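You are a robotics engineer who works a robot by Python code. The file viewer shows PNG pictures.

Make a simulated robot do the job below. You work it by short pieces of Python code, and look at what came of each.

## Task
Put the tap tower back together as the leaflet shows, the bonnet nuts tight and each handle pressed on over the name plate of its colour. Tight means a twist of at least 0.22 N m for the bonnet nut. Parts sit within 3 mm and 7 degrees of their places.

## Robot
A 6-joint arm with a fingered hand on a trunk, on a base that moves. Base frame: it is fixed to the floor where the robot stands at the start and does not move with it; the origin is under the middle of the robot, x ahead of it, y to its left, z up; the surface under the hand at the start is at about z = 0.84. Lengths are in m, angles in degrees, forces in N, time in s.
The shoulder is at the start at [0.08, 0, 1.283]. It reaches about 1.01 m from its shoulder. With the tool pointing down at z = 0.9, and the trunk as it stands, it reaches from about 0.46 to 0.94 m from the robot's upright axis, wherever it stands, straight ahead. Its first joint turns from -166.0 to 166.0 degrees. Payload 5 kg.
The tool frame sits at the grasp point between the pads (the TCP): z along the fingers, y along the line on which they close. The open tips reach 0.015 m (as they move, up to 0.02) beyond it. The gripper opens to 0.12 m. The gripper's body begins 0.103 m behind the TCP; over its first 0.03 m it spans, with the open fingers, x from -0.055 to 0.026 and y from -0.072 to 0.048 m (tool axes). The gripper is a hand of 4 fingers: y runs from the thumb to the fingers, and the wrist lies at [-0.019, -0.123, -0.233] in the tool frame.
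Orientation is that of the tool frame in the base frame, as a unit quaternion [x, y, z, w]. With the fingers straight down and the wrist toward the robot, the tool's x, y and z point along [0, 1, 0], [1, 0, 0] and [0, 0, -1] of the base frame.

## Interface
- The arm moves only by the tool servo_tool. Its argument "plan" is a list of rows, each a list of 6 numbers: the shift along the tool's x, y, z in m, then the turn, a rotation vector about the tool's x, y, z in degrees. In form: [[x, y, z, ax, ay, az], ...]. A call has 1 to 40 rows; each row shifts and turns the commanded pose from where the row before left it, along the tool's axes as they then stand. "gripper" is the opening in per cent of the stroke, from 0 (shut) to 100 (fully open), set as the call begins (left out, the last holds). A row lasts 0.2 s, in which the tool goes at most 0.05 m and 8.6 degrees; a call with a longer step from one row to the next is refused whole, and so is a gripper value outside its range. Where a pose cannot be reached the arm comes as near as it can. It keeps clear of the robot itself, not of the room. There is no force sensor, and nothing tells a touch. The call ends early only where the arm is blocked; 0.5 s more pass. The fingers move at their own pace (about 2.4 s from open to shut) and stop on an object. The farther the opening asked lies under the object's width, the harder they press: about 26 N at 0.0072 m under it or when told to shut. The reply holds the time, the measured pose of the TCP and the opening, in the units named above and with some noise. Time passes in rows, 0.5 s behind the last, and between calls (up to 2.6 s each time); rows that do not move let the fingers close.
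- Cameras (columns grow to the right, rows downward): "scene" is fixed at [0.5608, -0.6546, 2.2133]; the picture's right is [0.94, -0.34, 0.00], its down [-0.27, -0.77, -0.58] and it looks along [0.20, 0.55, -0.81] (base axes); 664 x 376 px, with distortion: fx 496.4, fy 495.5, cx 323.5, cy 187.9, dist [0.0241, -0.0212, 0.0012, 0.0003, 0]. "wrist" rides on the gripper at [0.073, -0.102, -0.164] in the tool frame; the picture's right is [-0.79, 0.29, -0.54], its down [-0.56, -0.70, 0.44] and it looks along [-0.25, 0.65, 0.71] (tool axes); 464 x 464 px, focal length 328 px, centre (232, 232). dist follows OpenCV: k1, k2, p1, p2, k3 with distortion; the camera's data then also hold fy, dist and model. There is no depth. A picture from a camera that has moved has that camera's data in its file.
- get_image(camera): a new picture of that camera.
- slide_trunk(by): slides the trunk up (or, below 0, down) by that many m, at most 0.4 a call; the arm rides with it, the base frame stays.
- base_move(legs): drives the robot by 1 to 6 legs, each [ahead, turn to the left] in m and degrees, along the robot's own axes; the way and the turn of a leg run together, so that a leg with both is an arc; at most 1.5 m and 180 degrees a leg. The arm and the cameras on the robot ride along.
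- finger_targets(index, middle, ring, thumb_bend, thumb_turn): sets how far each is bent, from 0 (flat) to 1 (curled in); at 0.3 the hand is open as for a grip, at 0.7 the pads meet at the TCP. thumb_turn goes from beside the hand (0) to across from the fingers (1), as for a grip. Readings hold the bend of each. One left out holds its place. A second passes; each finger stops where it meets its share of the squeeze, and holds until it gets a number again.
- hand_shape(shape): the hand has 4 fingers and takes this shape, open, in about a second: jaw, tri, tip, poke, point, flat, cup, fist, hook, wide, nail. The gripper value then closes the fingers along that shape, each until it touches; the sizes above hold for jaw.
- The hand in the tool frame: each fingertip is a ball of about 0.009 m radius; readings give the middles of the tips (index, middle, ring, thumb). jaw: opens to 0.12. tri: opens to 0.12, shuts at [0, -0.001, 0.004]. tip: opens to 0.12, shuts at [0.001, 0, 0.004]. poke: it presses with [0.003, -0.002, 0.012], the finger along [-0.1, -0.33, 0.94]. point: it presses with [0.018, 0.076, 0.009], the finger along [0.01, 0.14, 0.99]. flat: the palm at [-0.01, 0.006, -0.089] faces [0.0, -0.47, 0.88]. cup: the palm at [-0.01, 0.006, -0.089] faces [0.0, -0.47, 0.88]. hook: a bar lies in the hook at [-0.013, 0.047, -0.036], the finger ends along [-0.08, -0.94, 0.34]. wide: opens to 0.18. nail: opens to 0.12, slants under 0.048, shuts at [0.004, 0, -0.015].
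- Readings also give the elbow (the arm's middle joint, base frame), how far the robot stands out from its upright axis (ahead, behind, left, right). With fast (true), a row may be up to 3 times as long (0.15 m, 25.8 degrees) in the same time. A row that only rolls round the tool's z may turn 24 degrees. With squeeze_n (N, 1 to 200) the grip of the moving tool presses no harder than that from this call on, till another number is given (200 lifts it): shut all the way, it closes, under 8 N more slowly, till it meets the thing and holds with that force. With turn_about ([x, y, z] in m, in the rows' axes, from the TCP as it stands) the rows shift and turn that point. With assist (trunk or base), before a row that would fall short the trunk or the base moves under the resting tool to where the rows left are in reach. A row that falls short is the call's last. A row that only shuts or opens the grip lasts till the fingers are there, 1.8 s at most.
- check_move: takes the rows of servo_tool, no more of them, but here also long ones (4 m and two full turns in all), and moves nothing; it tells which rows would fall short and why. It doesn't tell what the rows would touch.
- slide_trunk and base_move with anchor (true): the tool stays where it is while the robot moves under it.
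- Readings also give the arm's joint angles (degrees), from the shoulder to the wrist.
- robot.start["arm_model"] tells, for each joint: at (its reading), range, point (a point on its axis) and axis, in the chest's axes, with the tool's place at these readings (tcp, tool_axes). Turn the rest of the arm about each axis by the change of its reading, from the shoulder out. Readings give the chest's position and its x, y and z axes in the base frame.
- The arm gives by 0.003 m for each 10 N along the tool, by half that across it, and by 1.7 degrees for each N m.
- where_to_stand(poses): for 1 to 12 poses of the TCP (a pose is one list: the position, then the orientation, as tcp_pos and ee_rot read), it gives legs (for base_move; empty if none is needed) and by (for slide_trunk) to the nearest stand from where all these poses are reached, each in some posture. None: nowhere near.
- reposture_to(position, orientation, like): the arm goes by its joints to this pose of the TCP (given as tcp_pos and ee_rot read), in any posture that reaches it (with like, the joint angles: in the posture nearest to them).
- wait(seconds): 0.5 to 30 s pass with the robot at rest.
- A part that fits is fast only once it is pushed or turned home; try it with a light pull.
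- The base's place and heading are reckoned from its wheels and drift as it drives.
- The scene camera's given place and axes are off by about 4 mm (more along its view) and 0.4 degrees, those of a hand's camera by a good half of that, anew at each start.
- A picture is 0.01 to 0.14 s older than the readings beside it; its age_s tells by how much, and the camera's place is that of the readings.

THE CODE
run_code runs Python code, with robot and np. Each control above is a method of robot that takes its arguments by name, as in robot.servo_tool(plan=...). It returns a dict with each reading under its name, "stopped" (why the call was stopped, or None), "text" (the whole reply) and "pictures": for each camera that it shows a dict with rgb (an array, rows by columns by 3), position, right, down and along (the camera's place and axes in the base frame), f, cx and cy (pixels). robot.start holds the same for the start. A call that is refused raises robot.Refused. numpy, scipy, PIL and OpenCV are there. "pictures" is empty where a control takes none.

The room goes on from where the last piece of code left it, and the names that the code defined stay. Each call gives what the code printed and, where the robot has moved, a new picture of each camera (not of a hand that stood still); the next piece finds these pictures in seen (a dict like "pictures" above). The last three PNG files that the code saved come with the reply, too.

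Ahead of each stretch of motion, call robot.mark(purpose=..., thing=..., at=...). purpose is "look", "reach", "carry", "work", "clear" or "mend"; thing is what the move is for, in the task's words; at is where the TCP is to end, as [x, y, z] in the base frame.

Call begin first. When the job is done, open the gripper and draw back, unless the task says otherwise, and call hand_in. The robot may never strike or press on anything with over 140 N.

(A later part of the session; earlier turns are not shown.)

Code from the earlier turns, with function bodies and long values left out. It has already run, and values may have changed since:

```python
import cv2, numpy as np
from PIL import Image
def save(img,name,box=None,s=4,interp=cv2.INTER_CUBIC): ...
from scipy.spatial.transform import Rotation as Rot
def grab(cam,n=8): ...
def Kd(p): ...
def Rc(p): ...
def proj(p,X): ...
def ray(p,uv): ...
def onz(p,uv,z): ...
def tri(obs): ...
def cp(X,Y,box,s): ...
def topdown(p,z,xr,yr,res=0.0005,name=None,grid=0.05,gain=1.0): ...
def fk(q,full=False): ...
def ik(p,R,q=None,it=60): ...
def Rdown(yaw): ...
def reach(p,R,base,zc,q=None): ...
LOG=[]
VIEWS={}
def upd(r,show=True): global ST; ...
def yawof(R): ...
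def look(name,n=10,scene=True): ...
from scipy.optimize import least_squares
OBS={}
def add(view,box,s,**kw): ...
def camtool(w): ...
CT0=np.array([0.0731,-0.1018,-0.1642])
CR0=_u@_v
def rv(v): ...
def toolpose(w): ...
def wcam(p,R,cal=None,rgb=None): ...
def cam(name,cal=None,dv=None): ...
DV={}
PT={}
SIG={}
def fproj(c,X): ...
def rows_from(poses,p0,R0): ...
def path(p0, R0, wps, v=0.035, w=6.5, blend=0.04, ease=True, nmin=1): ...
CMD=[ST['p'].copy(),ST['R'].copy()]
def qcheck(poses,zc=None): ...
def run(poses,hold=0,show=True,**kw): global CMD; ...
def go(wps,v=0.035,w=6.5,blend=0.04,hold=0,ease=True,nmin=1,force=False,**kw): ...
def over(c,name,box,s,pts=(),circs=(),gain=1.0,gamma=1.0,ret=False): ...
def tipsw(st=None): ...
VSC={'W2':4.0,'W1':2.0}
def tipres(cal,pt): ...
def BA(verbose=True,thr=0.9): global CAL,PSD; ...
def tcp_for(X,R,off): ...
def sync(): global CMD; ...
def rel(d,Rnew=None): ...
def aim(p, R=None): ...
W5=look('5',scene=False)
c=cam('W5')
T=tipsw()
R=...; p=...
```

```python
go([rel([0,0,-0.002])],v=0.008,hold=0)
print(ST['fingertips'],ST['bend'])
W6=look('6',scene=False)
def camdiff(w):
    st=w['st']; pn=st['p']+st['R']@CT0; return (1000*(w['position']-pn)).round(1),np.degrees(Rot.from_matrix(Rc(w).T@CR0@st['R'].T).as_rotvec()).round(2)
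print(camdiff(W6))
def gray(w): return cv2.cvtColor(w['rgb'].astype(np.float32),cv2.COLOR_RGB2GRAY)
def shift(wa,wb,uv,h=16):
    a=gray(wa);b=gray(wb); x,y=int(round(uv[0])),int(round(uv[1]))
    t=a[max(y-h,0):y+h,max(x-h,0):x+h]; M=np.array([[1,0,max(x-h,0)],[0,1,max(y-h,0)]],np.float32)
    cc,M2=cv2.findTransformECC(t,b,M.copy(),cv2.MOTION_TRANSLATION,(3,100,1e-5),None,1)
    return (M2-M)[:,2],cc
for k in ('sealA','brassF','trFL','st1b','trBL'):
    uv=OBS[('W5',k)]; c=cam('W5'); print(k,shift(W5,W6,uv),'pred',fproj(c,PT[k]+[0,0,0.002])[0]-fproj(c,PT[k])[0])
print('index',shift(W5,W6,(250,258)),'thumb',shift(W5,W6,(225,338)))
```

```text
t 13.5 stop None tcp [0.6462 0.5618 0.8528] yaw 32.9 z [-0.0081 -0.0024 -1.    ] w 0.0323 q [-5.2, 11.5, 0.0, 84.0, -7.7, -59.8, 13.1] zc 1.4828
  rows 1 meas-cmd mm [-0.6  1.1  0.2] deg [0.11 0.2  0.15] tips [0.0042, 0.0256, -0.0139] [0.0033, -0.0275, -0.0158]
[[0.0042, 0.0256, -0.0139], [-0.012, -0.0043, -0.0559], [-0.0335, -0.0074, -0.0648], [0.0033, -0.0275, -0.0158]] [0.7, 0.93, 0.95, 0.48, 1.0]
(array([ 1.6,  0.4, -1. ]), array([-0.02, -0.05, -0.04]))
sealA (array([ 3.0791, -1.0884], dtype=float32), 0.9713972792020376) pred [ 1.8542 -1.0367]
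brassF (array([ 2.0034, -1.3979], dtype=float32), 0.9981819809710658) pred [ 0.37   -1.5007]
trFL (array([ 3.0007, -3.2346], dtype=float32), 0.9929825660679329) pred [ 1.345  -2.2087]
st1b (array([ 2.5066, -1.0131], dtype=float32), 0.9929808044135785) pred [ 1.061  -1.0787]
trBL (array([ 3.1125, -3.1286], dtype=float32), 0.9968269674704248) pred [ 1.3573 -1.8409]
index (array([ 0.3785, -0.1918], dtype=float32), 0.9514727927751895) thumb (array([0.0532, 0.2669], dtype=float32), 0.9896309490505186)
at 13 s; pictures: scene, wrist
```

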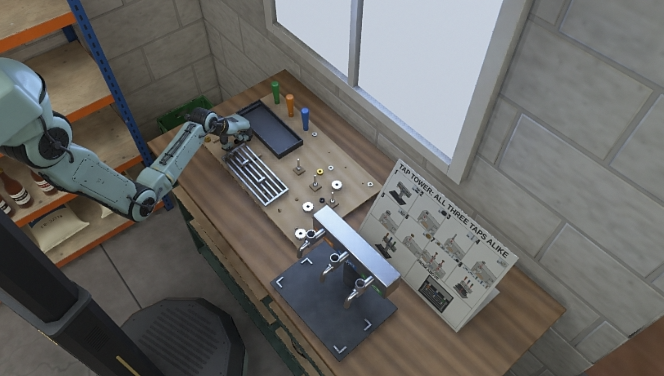

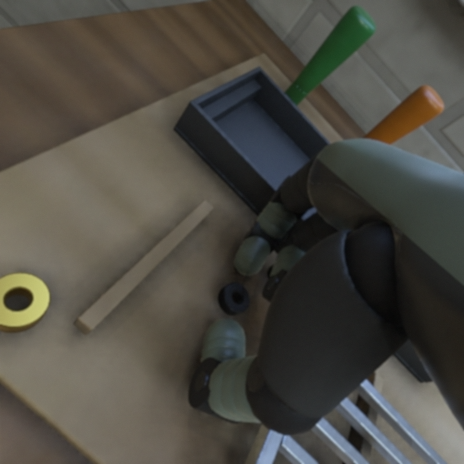

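```python
r=run([],hold=1,gripper=0,squeeze_n=5)
print(ST['fingertips'],ST['bend'])
W7=look('7',scene=False); c=cam('W7'); T=tipsw()
over(c,'a.png',(160,230,300,370),8,pts=[PT['sealA'],T[0],T[3]],gain=1.5,gamma=0.8)
```

```text
t 15.0 stop None tcp [0.6469 0.5621 0.8522] yaw 32.8 z [-0.0099 -0.0014 -1.    ] w 0.0117 q [-5.2, 11.6, 0.0, 84.0, -7.7, -59.8, 13.1] zc 1.4829
  rows 1 meas-cmd mm [ 0.1  1.4 -0.4] deg [0.16 0.3  0.05] tips [0.0054, 0.0113, -0.0157] [0.003, -0.0184, -0.0166]
[[0.0054, 0.0113, -0.0157], [-0.0119, -0.0044, -0.058], [-0.0326, -0.0071, -0.0684], [0.003, -0.0184, -0.0166]] [0.74, 0.95, 0.97, 0.48, 1.0]
at 15 s; pictures: scene, wrist, a.png
```

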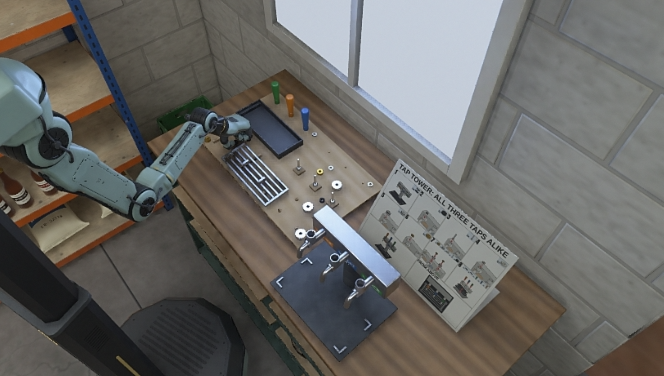

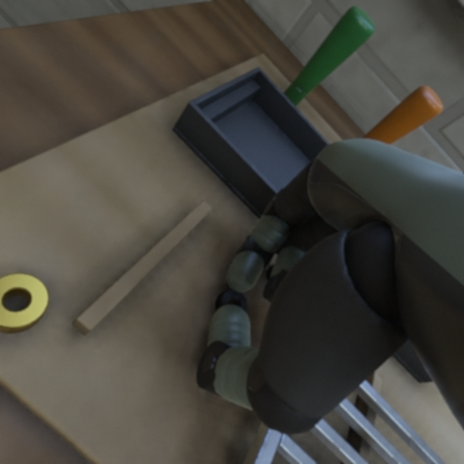

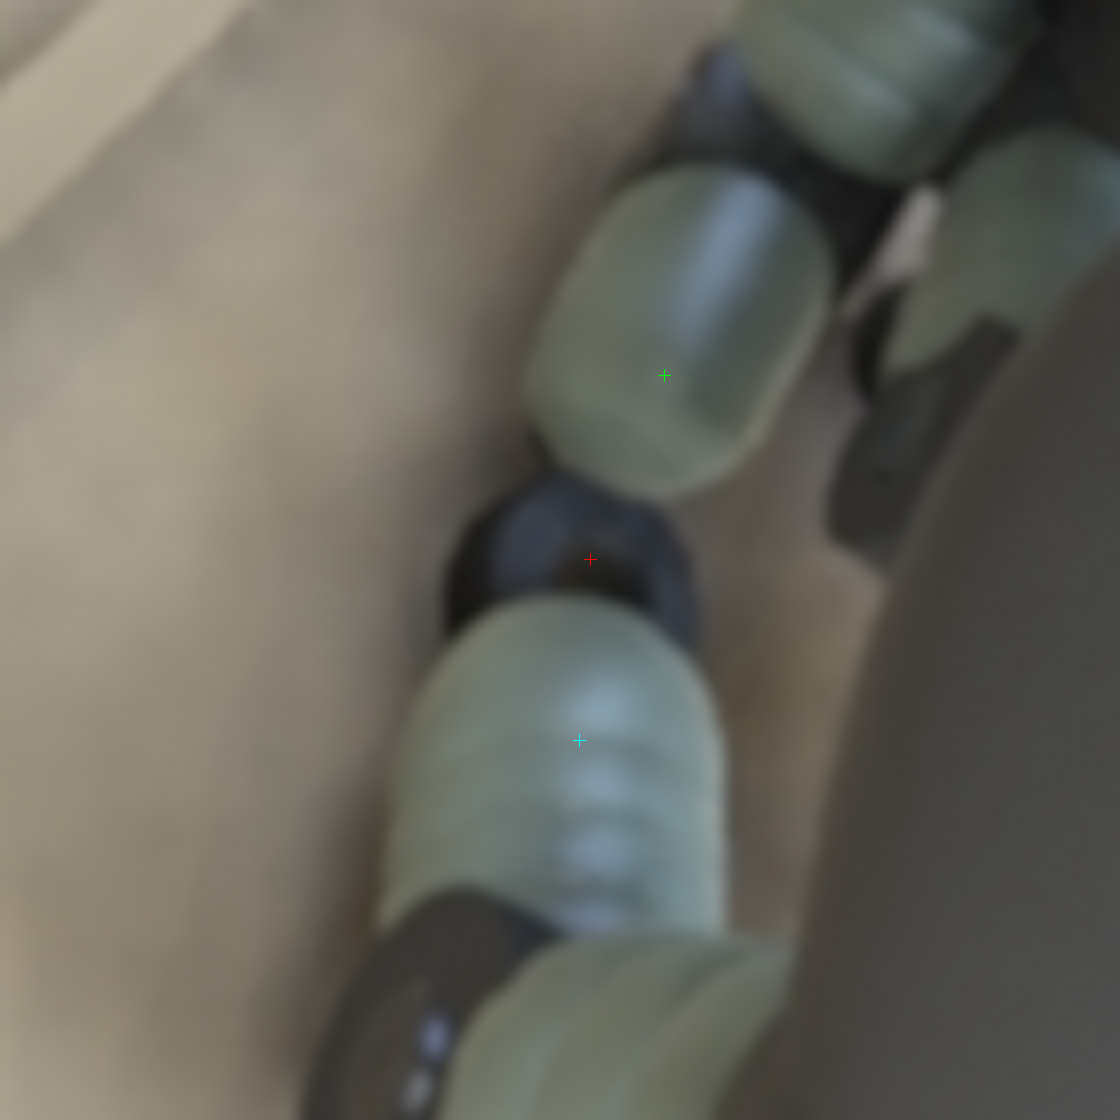

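```python
robot.mark(purpose='carry',thing='seal for the orange tap',at=[0.738,-0.015,1.09])
go([rel([0,0,0.04])],v=0.008,ease=False)
print(ST['fingertips'],ST['bend'])
W8=look('8',scene=False); c=cam('W8'); T=tipsw()
over(c,'a.png',(160,230,300,370),8,pts=[PT['sealA'],T[0],T[3]],gain=1.5,gamma=0.8)
```

```text
t 16.5 stop None tcp [0.6467 0.5621 0.8927] yaw 32.9 z [-0.0081 -0.0024 -1.    ] w 0.0091 q [-5.1, 11.9, 0.0, 90.3, -7.2, -66.3, 12.1] zc 1.4828
  rows 6 meas-cmd mm [-0.1  1.4  0.1] deg [0.11 0.2  0.21] tips [0.0044, 0.0122, -0.0141] [0.0029, -0.019, -0.0159]
[[0.0044, 0.0122, -0.0141], [-0.0111, -0.0041, -0.0638], [-0.0333, -0.0073, -0.0734], [0.0029, -0.019, -0.0159]] [0.74, 0.97, 0.99, 0.48, 1.0]
at 17 s; pictures: scene, wrist, a.png
```

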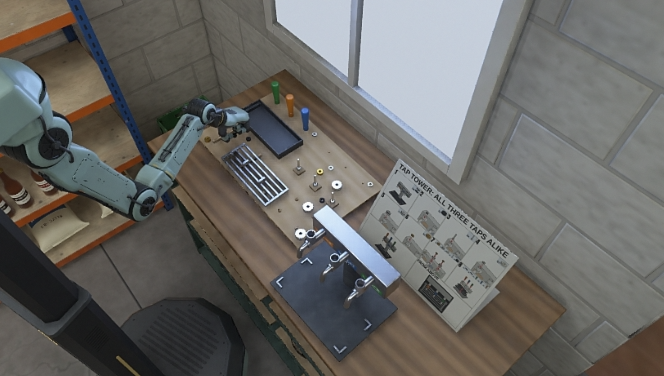

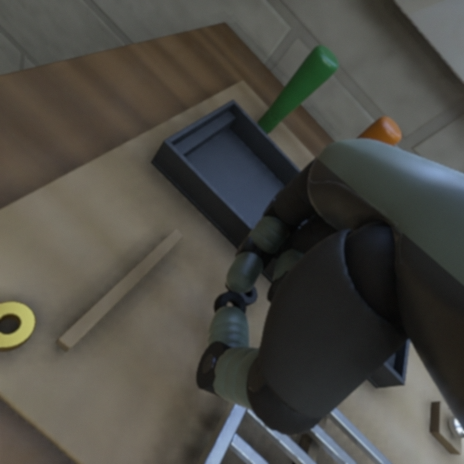

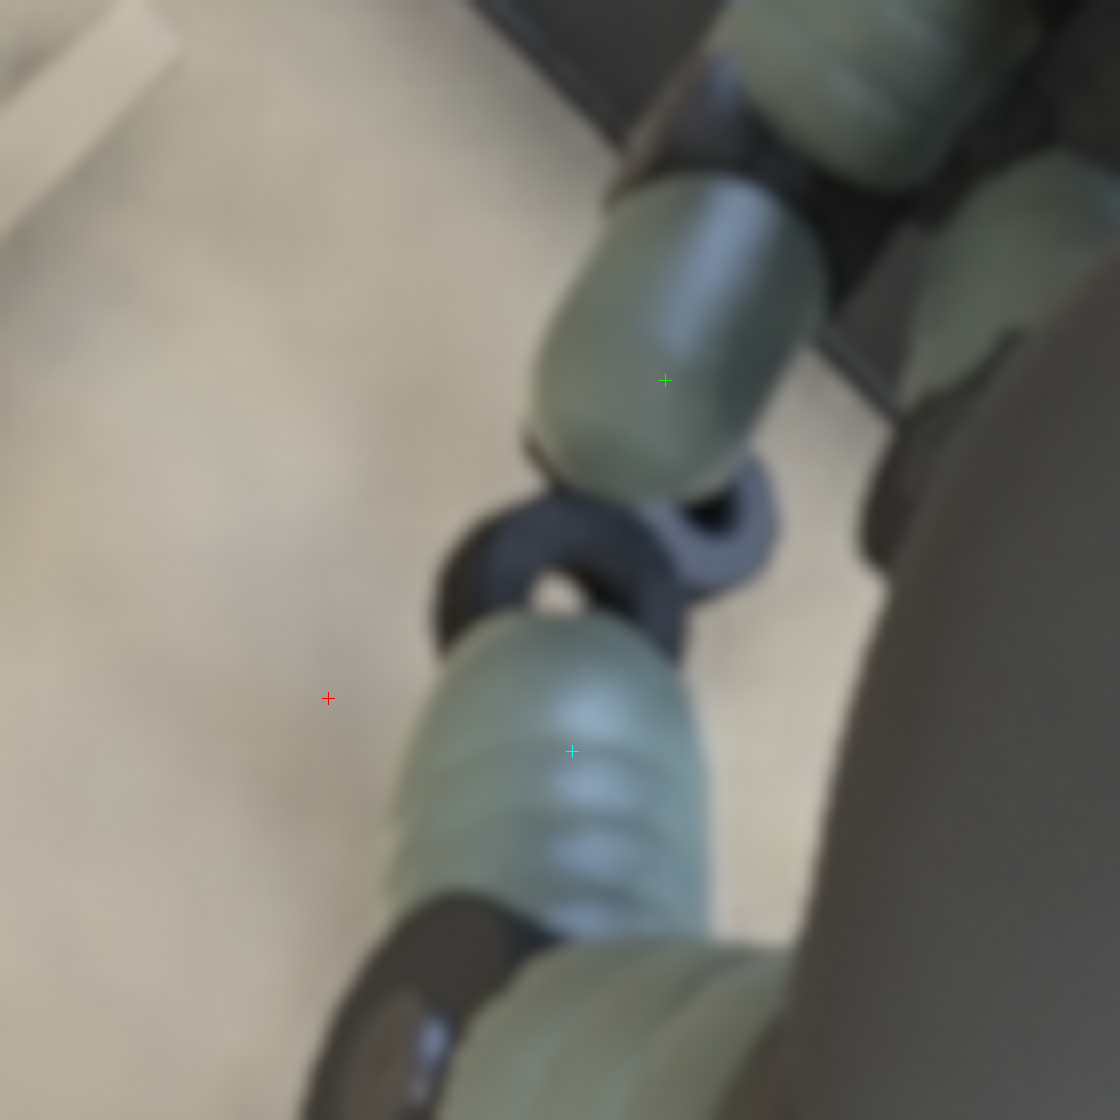

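```python
from scipy.ndimage import gaussian_filter
from scipy.optimize import minimize
def pixrays(c,box,ss):
    x0,y0,x1,y1=box
    us=x0+(np.arange((x1-x0)*ss)+.5)/ss-.5; vs=y0+(np.arange((y1-y0)*ss)+.5)/ss-.5
    UU,VV=np.meshgrid(us,vs); return ray(c,np.c_[UU.ravel(),VV.ravel()]).reshape(UU.shape+(3,))
def cast(o,D,X,Rr,rings):
    # rings: (ro,ri,z0,z1) about the axis Rr[:,2] through X. gives label, angle, depth
    o=Rr.T@(o-X); d=D@Rr; best=np.full(D.shape[:2],np.inf); lab=np.zeros(D.shape[:2],int)
    a=d[...,0]**2+d[...,1]**2; b=o[0]*d[...,0]+o[1]*d[...,1]; c0=o[0]**2+o[1]**2
    for i,(ro,ri,z0,z1) in enumerate(rings):
        t=(z1-o[2])/d[...,2]; r2=a*t*t+2*b*t+c0; m=(r2<=ro*ro)&(r2>=ri*ri)&(t<best)&(t>0); best[m]=t[m]; lab[m]=3*i+1
        for rr,sg,l in((ro,-1,2),(ri,1,3)):
            if rr<=0: continue
            ds=b*b-a*(c0-rr*rr); t=(-b+sg*np.sqrt(np.maximum(ds,0)))/a; z=o[2]+t*d[...,2]
            m=(ds>0)&(z>=z0)&(z<=z1)&(t<best)&(t>0); best[m]=t[m]; lab[m]=3*i+l
    tt=np.where(np.isfinite(best),best,0); an=np.arctan2(o[1]+tt*d[...,1],o[0]+tt*d[...,0])
    return lab,an,best
def fitmodel(c,box,model,x0,scale,mask=None,sig=1.1,ss=4,nh=1,name=None,prior=None,bgdeg=1,s=8,gain=1.4):
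    D=pixrays(c,box,ss); bx0,by0,bx1,by1=box; img=c['rgb'][by0:by1,bx0:bx1].astype(float); h,w=img.shape[:2]
    m=np.ones((h,w),bool) if mask is None else mask[by0:by1,bx0:bx1]
    yy,xx=np.mgrid[-1:1:h*ss*1j,-1:1:w*ss*1j]
    def ds(a): return cv2.GaussianBlur(a.astype(np.float32).reshape(h,ss,w,ss).mean((1,3)),(0,0),sig,borderType=cv2.BORDER_REPLICATE)
    def render(x):
        X,Rr,rings=model(x); lab,an,_=cast(c['position'],D,X,Rr,rings); B=[]
        bg=lab==0
        for i in range(bgdeg+1):
            for j in range(bgdeg+1-i): B.append(ds(bg*xx**i*yy**j))
        for l in range(1,3*len(rings)+1):
            L=lab==l
            if not L.any(): continue
            B.append(ds(L))
            for k in range(1,nh+1): B+= [ds(L*np.cos(k*an)),ds(L*np.sin(k*an))]
        A=np.stack(B,-1); Am=A[m]; co=np.linalg.solve(Am.T@Am+1e-2*np.eye(A.shape[-1]),Am.T@img[m]); return A@co
    scale=np.array(scale,float); x0=np.array(x0,float)
    def res(y):
        e=(render(x0+y*scale)-img)[m].ravel()/4; e=e/(1+(e/2)**2)**0.25
        return e if prior is None else np.r_[e,np.array(prior)*y]
    y=np.zeros(len(x0))
    for it in range(25):
        r0=res(y); st=0.3
        J=np.array([(res(y+st*e)-res(y-st*e))/(2*st) for e in np.eye(len(y))]).T
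        dy=-np.linalg.solve(J.T@J+1e-3*np.eye(len(y)),J.T@r0); a=1.5
        while a>0.05 and np.sum(res(y+a*dy)**2)>np.sum(r0**2): a/=2
        if a<=0.05: break
        y=y+a*dy
        if np.abs(a*dy).max()<0.01: break
    x=x0+y*scale; rd=render(x)
    if name:
        X,Rr,rings=model(x); cs=[]
        for ro,ri,z0,z1 in rings: cs+=[(X+Rr[:,2]*z1,ro,Rr),(X+Rr[:,2]*z0,ro,Rr)]+([(X+Rr[:,2]*z1,ri,Rr)] if ri>0 else [])
        a=over(c,None,box,s,circs=cs,gain=gain,gamma=0.8,ret=True); c2=dict(c); f=c['rgb'].copy(); f[by0:by1,bx0:bx1]=np.where(m[...,None],rd,0); c2['rgb']=f
        Image.fromarray(np.hstack([a,over(c2,None,box,s,gain=gain,gamma=0.8,ret=True)])).save(name)
    return x,float(np.sqrt(np.mean(((rd-img)[m])**2)))
def boxat(c,X,h):
    u,v=fproj(c,X)[0]; H,W=c['rgb'].shape[:2]; return (max(0,int(u-h)),max(0,int(v-h)),min(W,int(u+h)),min(H,int(v+h)))
def polymask(shape,polys,box,s,keep=False):
    m=np.zeros(shape[:2],np.uint8)
    for pl in polys: cv2.fillPoly(m,[np.round([cp(a,b,box,s) for a,b in pl]).astype(np.int32)],1)
    return m.astype(bool) if keep else ~m.astype(bool)
for v in ('W3','W5'):
    c=cam(v); X=PT['sealA']
    x,e=fitmodel(c,boxat(c,X,19),lambda x:(np.r_[x[:2],X[2]],np.eye(3),[(x[2],x[3],-x[4]/2,x[4]/2)]),[X[0],X[1],0.009,0.0035,0.006],[0.0005]*5,name=v+'.png',s=12,bgdeg=2)
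    print(v,x*1000,e)
SEAL=(x[2],x[3],x[4])
ct=wcam(np.zeros(3),np.diag([1,-1,-1.]),None,W8['rgb'])   # tool frame with z up: x, -y, -z
mk=polymask((464,464),[[(400,700),(430,650),(480,605),(560,595),(640,605),(700,680),(720,800),(380,800)],[(500,380),(520,470),(580,505),(630,520),(660,560),(700,620),(820,620),(820,380)]],(160,230),8)
X=np.array([0.0037,0.0034,0.008])
x,e=fitmodel(ct,(208,284,252,320),lambda x:(np.r_[x[:2],X[2]],rv([x[2],x[3],0]),[(SEAL[0],SEAL[1],-SEAL[2]/2,SEAL[2]/2)]),[X[0],X[1],0,0],[0.0005,0.0005,0.05,0.05],mask=mk,name='held.png',s=12)
print(x[:2]*1000,np.degrees(x[2:]),e)
```

```text
W3 [642.4402 563.8892   8.5757   2.9936   7.4528] 5.77207163698358
W5 [642.0329 564.185    8.5936   3.1262   6.6312] 2.5967845513430716
[3.3574 5.7668] [-16.6398   8.7998] 2.9366845486985254
at 17 s; pictures: W3.png, W5.png, held.png
```

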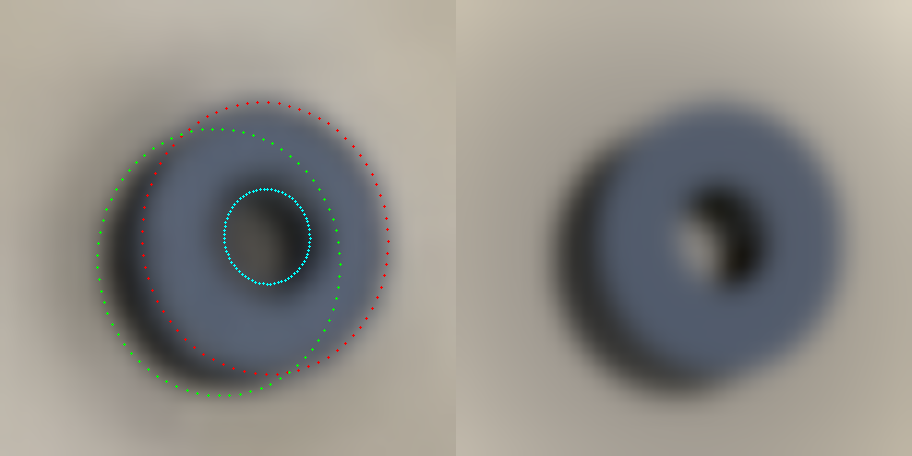

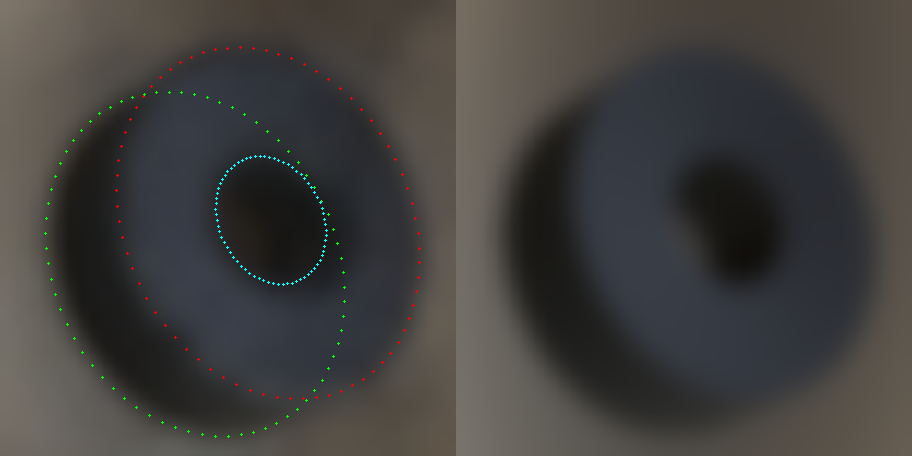

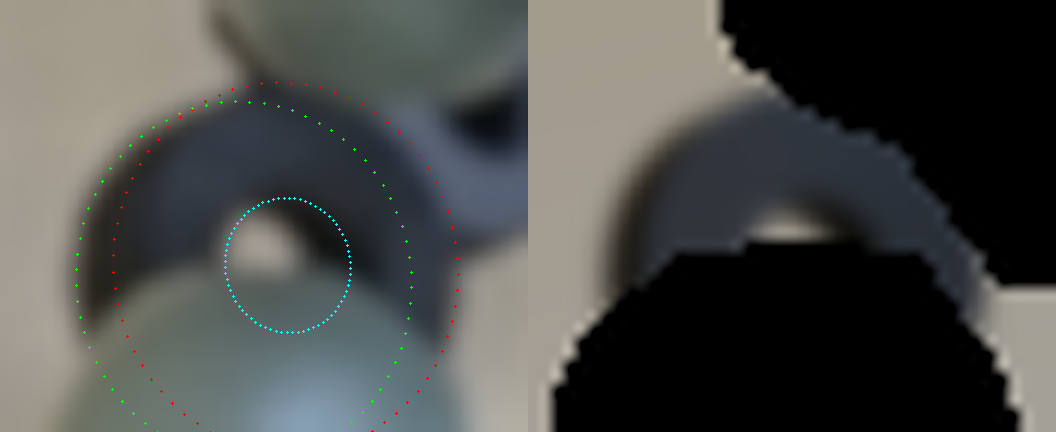

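```python
_cast0=cast
def cast(o,D,X,Rr,rings):
    lab,an,best=_cast0(o,D,X,Rr,rings)
    ro,ri,z0,z1=rings[0]
    if ri>0:
        oo=Rr.T@(o-X); d=D@Rr; t=(z1-oo[2])/d[...,2]; r2=(oo[0]+t*d[...,0])**2+(oo[1]+t*d[...,1])**2
        m=(lab==0)&(r2<ri*ri); lab[m]=-1; an[m]=0
    return lab,an,best
def fitmodel(c,box,model,x0,scale,mask=None,sig=1.1,ss=4,nh=1,name=None,prior=None,bgdeg=1,s=8,gain=1.4,ao=True):
    D=pixrays(c,box,ss); bx0,by0,bx1,by1=box; img=c['rgb'][by0:by1,bx0:bx1].astype(float); h,w=img.shape[:2]
    m=np.ones((h,w),bool) if mask is None else mask[by0:by1,bx0:bx1]
    yy,xx=np.mgrid[-1:1:h*ss*1j,-1:1:w*ss*1j]
    def ds(a): return cv2.GaussianBlur(a.astype(np.float32).reshape(h,ss,w,ss).mean((1,3)),(0,0),sig,borderType=cv2.BORDER_REPLICATE)
    def render(x):
        X,Rr,rings=model(x); lab,an,_=cast(c['position'],D,X,Rr,rings); B=[]
        bg=lab==0
        for i in range(bgdeg+1):
            for j in range(bgdeg+1-i): B.append(ds(bg*xx**i*yy**j))
        if ao:
            sh=cv2.GaussianBlur((~bg).astype(np.float32),(0,0),4*ss)*bg; B+=[ds(sh),ds(sh*xx),ds(sh*yy)]
        B.append(ds(lab==-1))
        for l in range(1,3*len(rings)+1):
            L=lab==l
            if not L.any(): continue
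            B.append(ds(L))
            for k in range(1,(1 if l%3==1 else nh)+1): B+= [ds(L*np.cos(k*an)),ds(L*np.sin(k*an))]
        A=np.stack(B,-1); Am=A[m]; co=np.linalg.solve(Am.T@Am+1e-2*np.eye(A.shape[-1]),Am.T@img[m]); return A@co
    scale=np.array(scale,float); x0=np.array(x0,float)
    def res(y):
        e=(render(x0+y*scale)-img)[m].ravel()/4; e=e/(1+(e/2)**2)**0.25
        return e if prior is None else np.r_[e,np.array(prior)*y]
    y=np.zeros(len(x0))
    for it in range(25):
        r0=res(y); st=0.3
        J=np.array([(res(y+st*e)-res(y-st*e))/(2*st) for e in np.eye(len(y))]).T
        dy=-np.linalg.solve(J.T@J+1e-3*np.eye(len(y)),J.T@r0); a=1.5
        while a>0.05 and np.sum(res(y+a*dy)**2)>np.sum(r0**2): a/=2
        if a<=0.05: break
        y=y+a*dy
        if np.abs(a*dy).max()<0.01: break
    x=x0+y*scale; rd=render(x)
    if name:
        X,Rr,rings=model(x); cs=[]
        for ro,ri,z0,z1 in rings: cs+=[(X+Rr[:,2]*z1,ro,Rr),(X+Rr[:,2]*z0,ro,Rr)]+([(X+Rr[:,2]*z1,ri,Rr)] if ri>0 else [])
        a=over(c,None,box,s,circs=cs,gain=gain,gamma=0.8,ret=True); c2=dict(c); f=c['rgb'].copy(); f[by0:by1,bx0:bx1]=np.where(m[...,None],rd,0); c2['rgb']=f
        Image.fromarray(np.hstack([a,over(c2,None,box,s,gain=gain,gamma=0.8,ret=True)])).save(name)
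    return x,float(np.sqrt(np.mean(((rd-img)[m])**2)))
for v in ('W3','W5'):
    c=cam(v); X=PT['sealA']
    x,e=fitmodel(c,boxat(c,X,19),lambda x:(np.r_[x[:2],X[2]],np.eye(3),[(x[2],x[3],-x[4]/2,x[4]/2)]),[X[0],X[1],0.0086,0.004,0.005],[0.0005]*5,name=v+'.png',s=12,bgdeg=2,sig=0.9)
    print(v,x*1000,e)
    if v=='W3': SEAL=tuple(x[2:])
X=np.array([0.0037,0.0034,0.007])
mk=polymask((464,464),[[(400,720),(430,665),(480,620),(560,603),(640,618),(700,690),(720,800),(380,800)],[(500,380),(520,470),(580,505),(630,520),(660,560),(700,620),(820,620),(820,380)]],(160,230),8)
x,e=fitmodel(ct,(208,284,252,320),lambda x:(np.r_[x[:2],X[2]],rv([x[2],x[3],0]),[(SEAL[0],SEAL[1],-SEAL[2]/2,SEAL[2]/2)]),[X[0],X[1],0,0],[0.0005,0.0005,0.05,0.05],mask=mk,name='held.png',s=12,sig=0.9,ao=False)
print(x[:2]*1000,np.degrees(x[2:]),e)
```

```text
W3 [642.9743 563.8488   8.7867   3.7884   5.385 ] 2.5575075615216596
W5 [642.2533 564.051    8.7359   3.7543   6.5152] 1.9121020525222696
[2.8854 5.4967] [-10.5552   4.425 ] 3.9079501415147475
at 17 s; pictures: W3.png, W5.png, held.png
```

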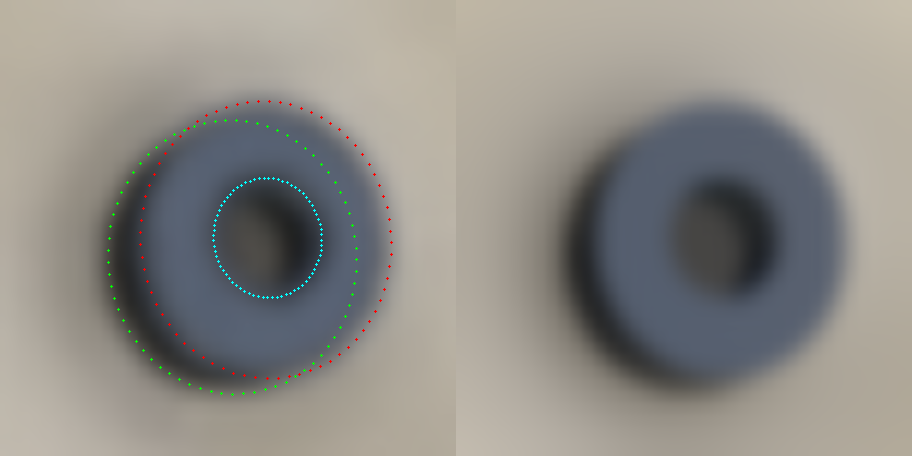

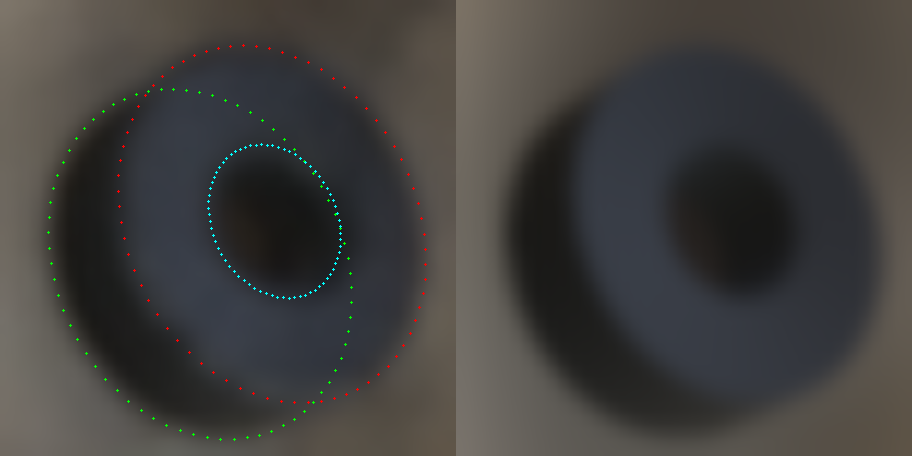

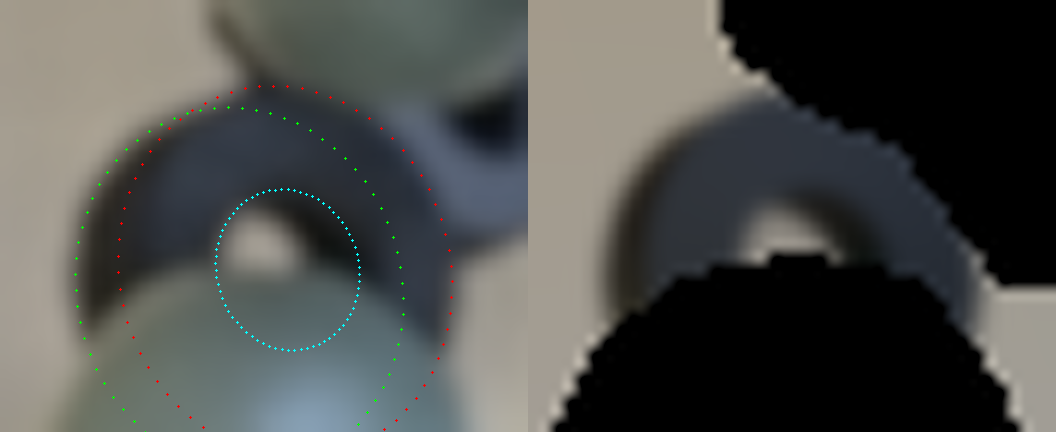

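```python
add('S0',(260,195),7,hdFL=(375,142),hdBL=(468,68),hdFR=(890,643),hdBR=(982,558))
add('W1',(0,0),2.5,hdFL=(371,397),hdBL=(384,313))
BA(False)
for k in ('hdFL','hdBL','tap1','tap2'): print(k,PT[k],PSD[k].round(1))
cs=cam('S0'); zt=PT['hdFL'][2]
print([onz(cs,OBS[('S0',k)],zt)[0] for k in('hdFR','hdBR')], onz(cs,OBS[('S0','tap3')],PT['tap1'][2]), onz(cs,OBS[('S0','tap2')],PT['tap1'][2]))
for v,h in (('W1',16),('S0',8)):
    c=cam(v); over(c,v+'.png',boxat(c,PT['tap1'],h+6),20 if v=='W1' else 30,circs=[(PT['tap1'],0.0125),(PT['tap1'],0.0095)])
```

```text
hdFL [0.766  0.0476 1.0615] [2.6 2.3 2.5]
hdBL [0.8116 0.0663 1.0658] [2.6 2.3 2.5]
tap1 [ 0.7384 -0.0137  1.0756] [2.6 2.3 2. ]
tap2 [ 0.7722 -0.1011  1.0761] [2.9 2.6 2.2]
[array([ 0.8705, -0.2147,  1.0615]), array([ 0.9152, -0.1955,  1.0615])] [[ 0.8079 -0.1886  1.0756]] [[ 0.7725 -0.1006  1.0756]]
at 17 s; pictures: W1.png, S0.png
```

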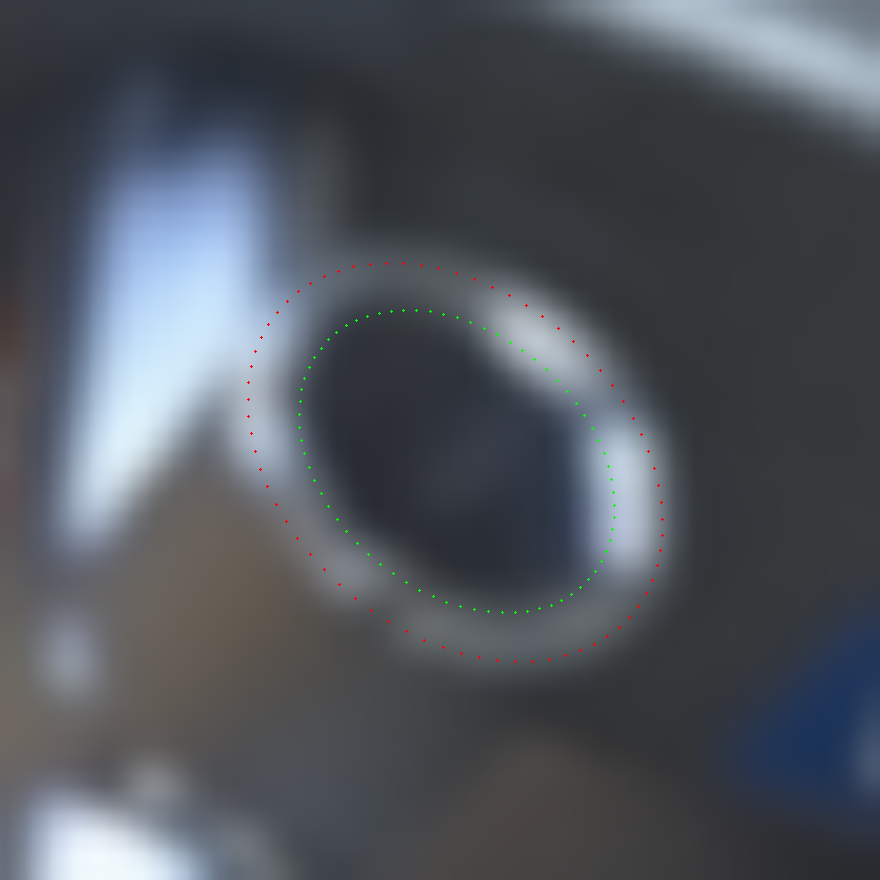

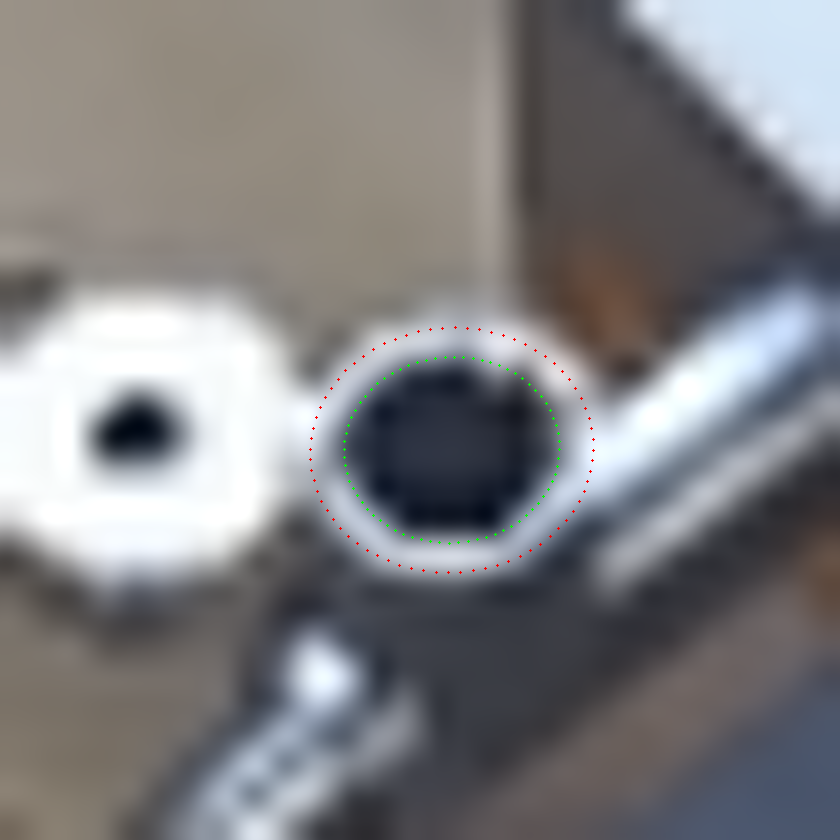

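```python
HELD=np.array([0.0037,-0.005,-0.0095])
YT=-17
R=Rdown(YT); p=tcp_for(PT['tap1']+[0,0,0.045],R,HELD)
go([((0.66,0.50,1.02),Rdown(30)),((0.715,0.16,1.13),Rdown(-2)),(p,R)],v=0.04,blend=0.08,hold=1)
W9=look('9'); c=cam('W9'); T=tipsw()
save(W9['rgb'],'b.png',None,2.5)
over(c,'a.png',(150,240,280,370),8,circs=[(PT['tap1'],0.0128),(PT['tap1'],0.0097)],gain=1.2,gamma=0.8)
```

```text
t 21.2 stop None tcp [ 0.7429 -0.0151  1.1089] yaw -16.8 z [-0.0032 -0.0024 -1.    ] w 0.0078 q [60.8, 19.6, 0.0, 119.1, 3.0, -102.0, -3.4] zc 1.4828
  rows 21 meas-cmd mm [ 0.8  3.6 -2.2] deg [-0.14  0.18  0.17] tips [0.005, 0.011, -0.0138] [0.0029, -0.019, -0.0159]
at 21 s; pictures: scene, wrist, b.png, a.png
```

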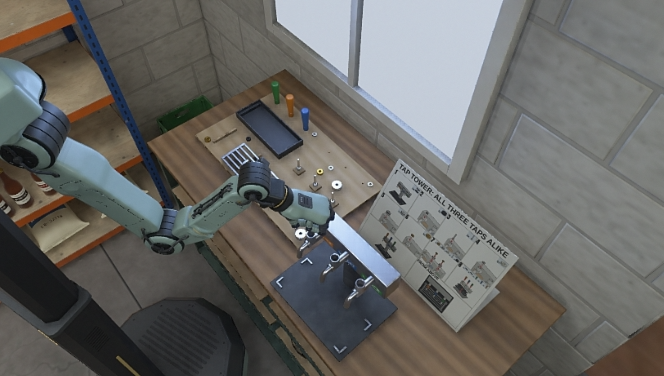

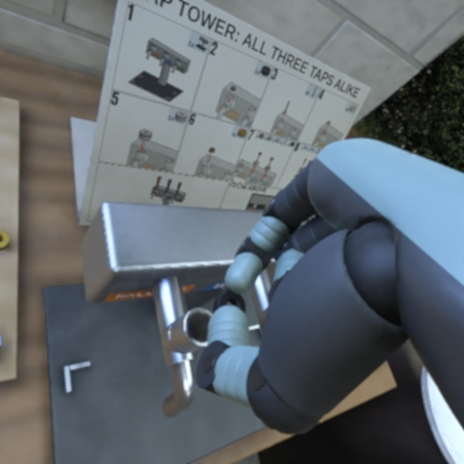

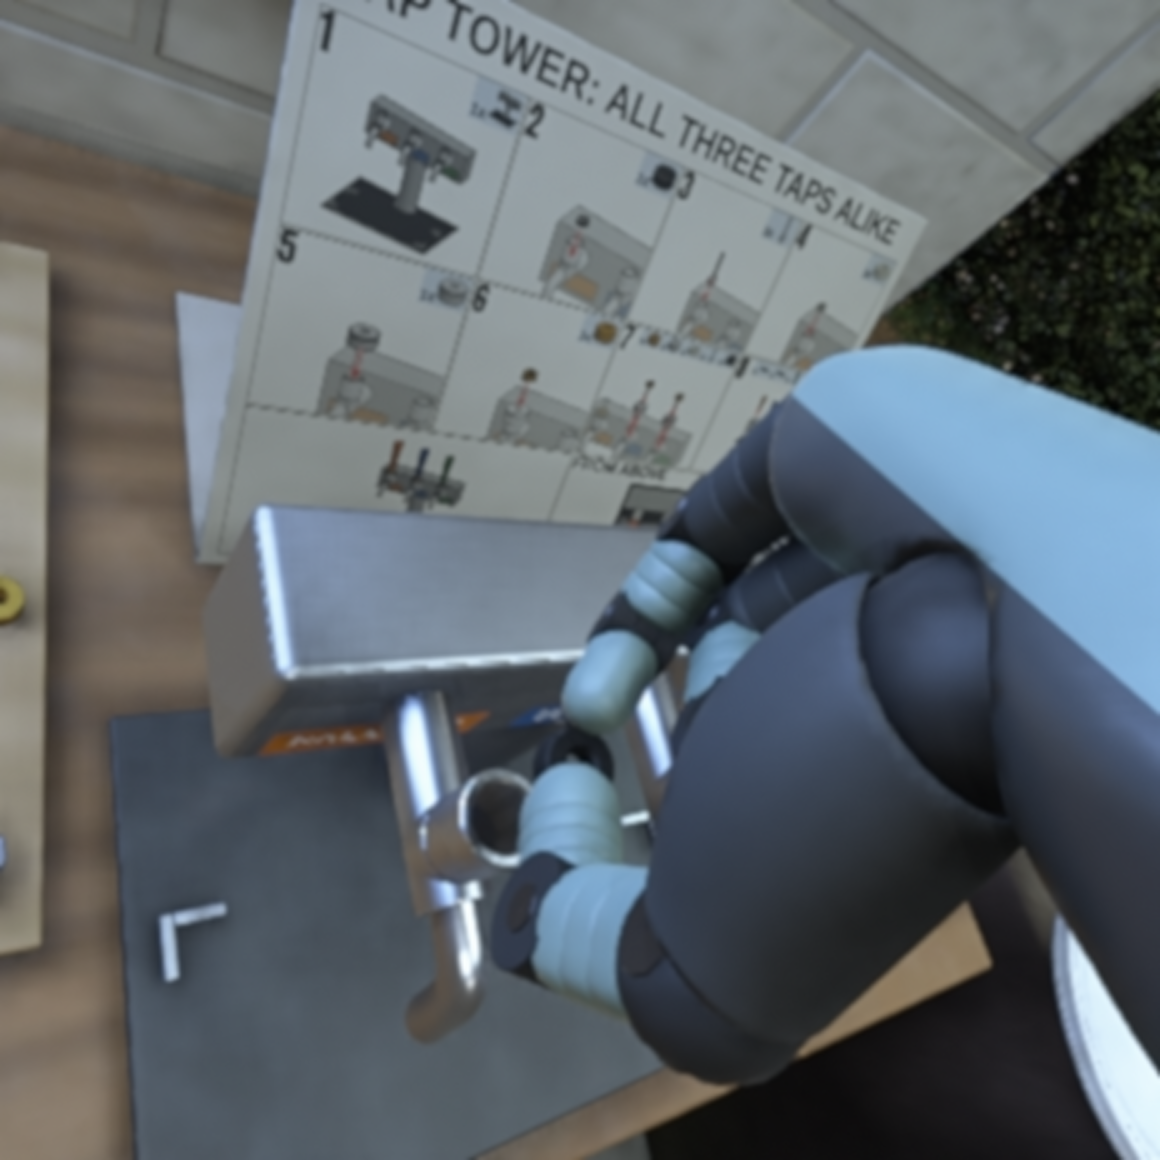

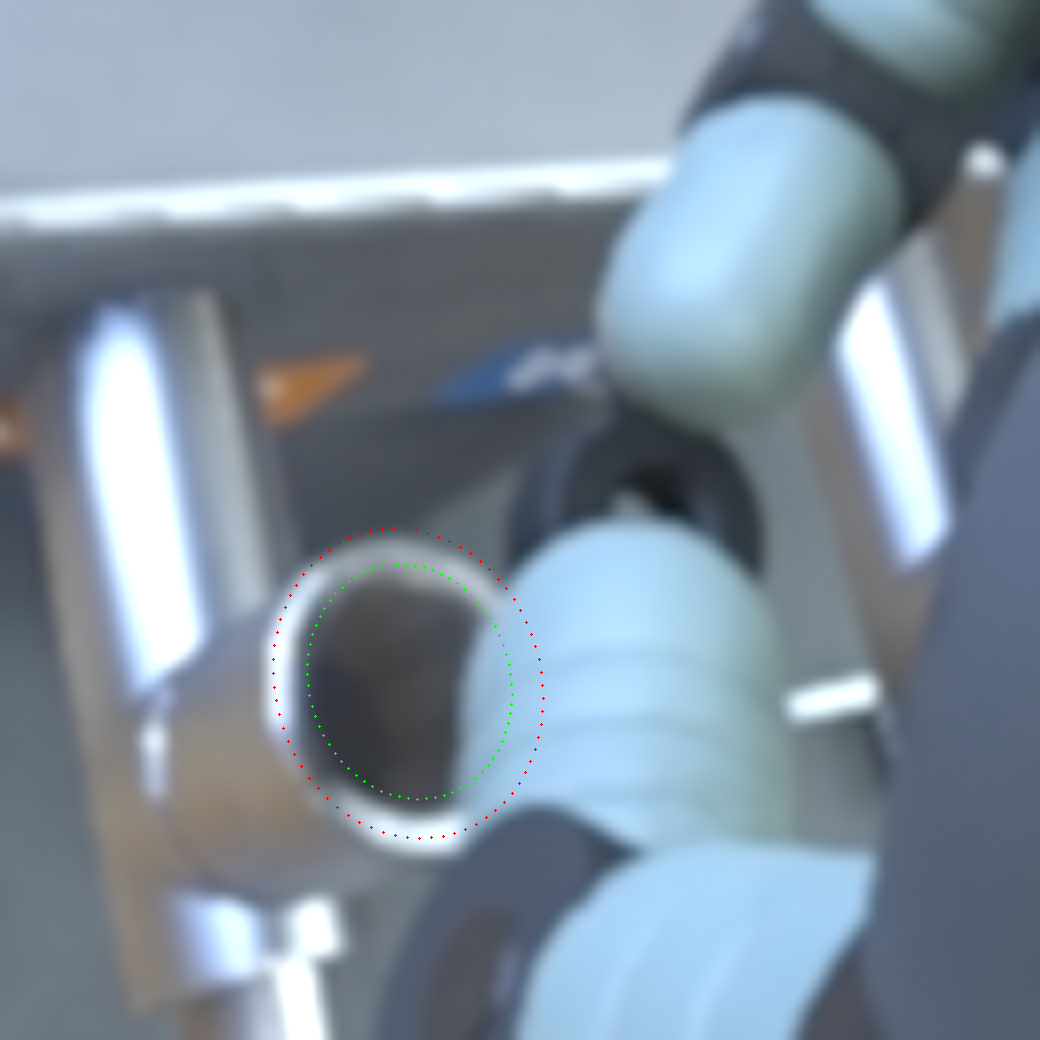

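```python
from scipy.ndimage import map_coordinates
def ridge(c,X,r0,mask=None,dr=0.0035,it=3,minc=12,angs=None,mode='ridge',sign=1,fixr=False):
    g=c['rgb'].astype(np.float32).mean(2); X=np.array(X,float); r=r0
    for _ in range(it):
        pts=[];ws=[]
        for th in (np.arange(0,360,6) if angs is None else angs):
            d=np.array([np.cos(np.radians(th)),np.sin(np.radians(th)),0]); rs=np.linspace(r-dr,r+dr,41)
            uv=fproj(c,X+rs[:,None]*d)
            if uv.min()<1 or uv[:,0].max()>g.shape[1]-2 or uv[:,1].max()>g.shape[0]-2: continue
            if mask is not None and not mask[np.round(uv[:,1]).astype(int),np.round(uv[:,0]).astype(int)].all(): continue
            pr=map_coordinates(g,[uv[:,1],uv[:,0]],order=3,mode='nearest')
            if mode=='edge': pr=np.gradient(gaussian_filter(pr,1.0))*sign*8
            k=pr.argmax()
            if k<4 or k>36: continue
            base=max(pr[:k].min(),pr[k:].min()); con=pr[k]-base
            if con<minc: continue
            w=np.clip(pr-base-0.4*con,0,None); lo=k
            while lo>0 and w[lo]>0: lo-=1
            hi=k
            while hi<40 and w[hi]>0: hi+=1
            w[:lo]=0; w[hi:]=0
            pts.append(X+d*(w@rs/w.sum())); ws.append(min(1,con/60)**0.5)
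        pts=np.array(pts); ws=np.array(ws)
        s=least_squares(lambda x:ws*(np.hypot(pts[:,0]-x[0],pts[:,1]-x[1])-(r0 if fixr else x[2]))*1000,[X[0],X[1],r],loss='soft_l1',f_scale=0.2)
        X[:2]=s.x[:2]; r=r0 if fixr else s.x[2]
    return X,r,len(pts),float(np.sqrt(np.mean(s.fun**2))),pts
mk9=polymask((464,464),[[(500,585),(560,540),(640,510),(790,600),(800,1040),(370,1040),(420,890),(450,830),(455,690),(470,620)]],(150,240),8)
for v,mk in (('W9',mk9),('W1',None),('S0',None),('W0',None)):
    c=cam(v); X,r,n,e,pts=ridge(c,PT['tap1'],0.0113,mk,dr=0.0035 if v=='W9' else 0.005); print(v,X,r,n,e,fproj(c,X),OBS.get((v,'tap1')))
    if v!='W0': OBS[(v,'tap1')]=fproj(c,X)[0]; SIG[(v,'tap1')]=0.3 if v[0]=='W' else 0.15
    if v=='W9': over(c,'a.png',boxat(c,X,30),16,pts=list(pts),circs=[(X,r)])
add('W9',(0,0),2.5,Lbl=(161,913),plBL=(109,717),hdFL=(287,676),hdBL=(258,506))
for k in ('hdFL','hdBL'):
    for v in('S0','W1','W9'): SIG[(v,k)]=1.2
for v in('S0','W1','W0'): SIG[(v,'plBL')]=1.0
for v in ('W3','W4','W5','W9'): VSC[v]=2.5
BA()
for k in ('tap1','tap2','sealA'): print(k,PT[k],PSD[k].round(1))
print(DV['W9']*1000,camdiff(W9))
```

```text
W9 [ 0.7372 -0.0127  1.0756] 0.011353672186477044 36 0.2803396867901525 [[199.5082 325.861 ]] None
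W1 [ 0.738  -0.013   1.0756] 0.011284516489200355 48 0.23229873862385947 [[188.7578 199.2911]] [189.7 199.7]
S0 [ 0.7388 -0.0134  1.0756] 0.011647666298393328 49 0.44250436779055785 [[310.6758 233.3309]] [310.55 233.35]
W0 [ 0.7418 -0.0137  1.0756] 0.010813012895293543 57 0.8835715589806439 [[328.5699  39.4634]] [328.   41.2]
ht [0.0013 0.0025 0.0003] +- [0.001  0.0015 0.0018]
hr [-0.001   0.0013  0.0047] +- [0.0032 0.0031 0.0023]
f 0.0061 +- 0.0049
k1 0.0073 +- 0.0059
st [-0.0081 -0.004  -0.0023] +- [0.0037 0.0038 0.0046]
sr [-0.0026  0.0059 -0.0039] +- [0.0019 0.0026 0.0029]
sf -0.0008 +- 0.0034
dr [-0.0008  0.0006 -0.0052] +- [0.0012 0.0025 0.0034]
c [ 0.4262 -0.6337] +- [0.8674 0.8496]
rms 0.37 {('S0', 'plBL'): [2.6, -1.5], ('W1', 'Lfl'): [-0.6, -1.2], ('W1', 'plBL'): [-1.2, -0.4], ('W1', 'hdBL'): [-1.3, 0.0], ('W2', 'trFR'): [1.4, -0.3]}
tap1 [ 0.7377 -0.0131  1.0754] [1.3 1.2 1.7]
tap2 [ 0.7714 -0.1004  1.0759] [1.6 1.5 1.8]
sealA [0.643  0.5642 0.8629] [1.7 0.8 2.2]
[ 0.1722 -0.0806  0.168  -0.0442  2.2365 -0.3489] (array([ 0.5, -2. , -0.3]), array([ 0.14,  0.03, -0.02]))
at 21 s; pictures: a.png
```

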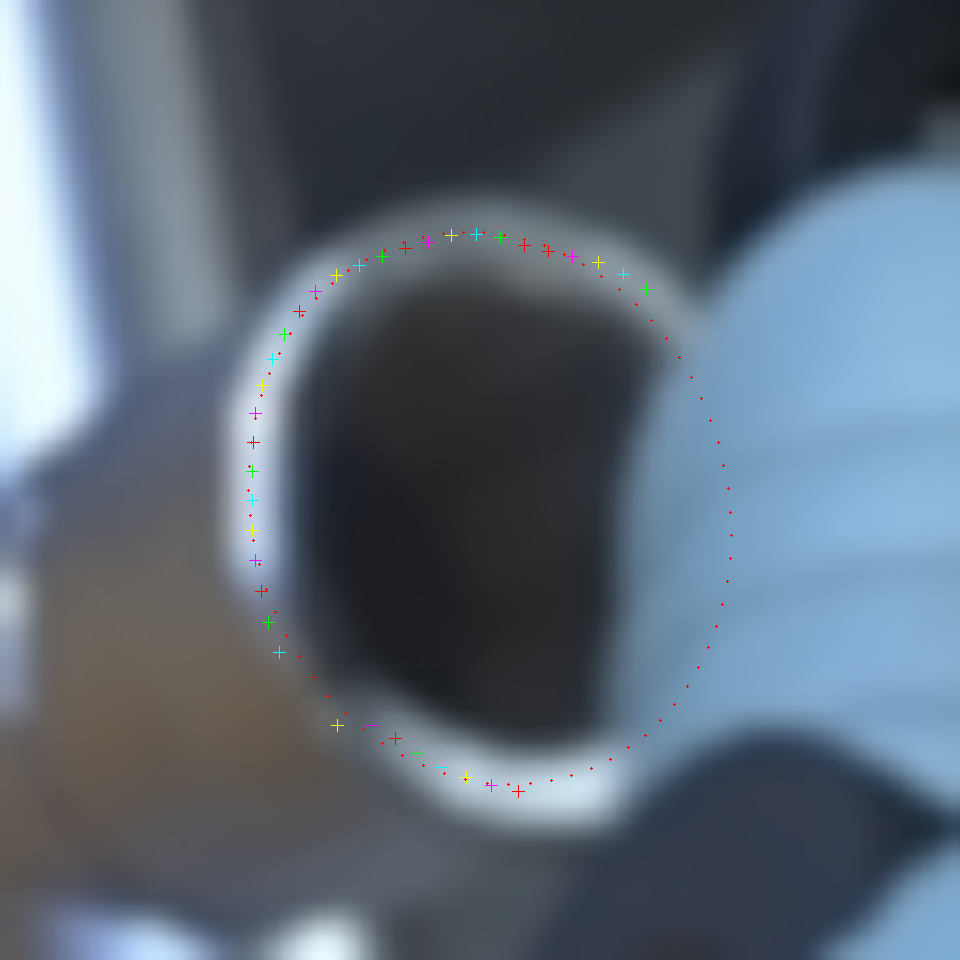

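```python
def tpose(v):
    w=VIEWS[v]
    if 'tp' not in w: w['tp']=toolpose(w)
    p,R=w['tp']; dv=DV.get(v,np.zeros(6)); return p+dv[:3], rv(dv[3:])@R
FL=np.diag([1,-1,-1.])
def toolcam(v): return wcam(np.zeros(3),FL,None,VIEWS[v]['rgb'])
SEAL=(0.00875,0.0038,0.006)
for v,mk in (('W8',polymask((464,464),[[(400,720),(430,665),(480,620),(560,603),(640,618),(700,690),(720,800),(380,800)],[(500,380),(520,470),(580,505),(630,520),(660,560),(700,620),(820,620),(820,380)]],(160,230),8)),
             ('W9',polymask((464,464),[[(440,700),(480,590),(560,535),(640,510),(720,535),(790,600),(800,800),(440,800)],[(420,300),(420,410),(600,410),(660,425),(720,440),(800,420),(850,300)]],(150,240),8))):
    for tilt in (0,1):
        ct=toolcam(v); z=0.0095
        x,e=fitmodel(ct,(210,286,250,316),lambda x:(np.r_[x[:2],z],rv([x[2]*tilt,x[3]*tilt,0]),[(SEAL[0],SEAL[1],-SEAL[2]/2,SEAL[2]/2)]),[0.0037,0.006,0,0],[0.0005,0.0005,0.05,0.05],mask=mk,name=v+'_%d.png'%tilt if v=='W9' else None,s=14,sig=0.9,ao=False,nh=2,prior=[0,0,1,1],gain=1.8)
        print(v,x[:2]*1000,np.degrees(x[2:]),e)
```

```text
W8 [3.9351 6.6204] [0. 0.] 4.379502940567135
W8 [3.8971 6.765 ] [-9.2522  1.6792] 2.733056880190887
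W9 [3.9851 6.5823] [0. 0.] 6.2341348710619595
W9 [4.0174 7.3025] [-12.7938   1.0236] 5.828862715950122
at 21 s; pictures: W9_0.png, W9_1.png
```

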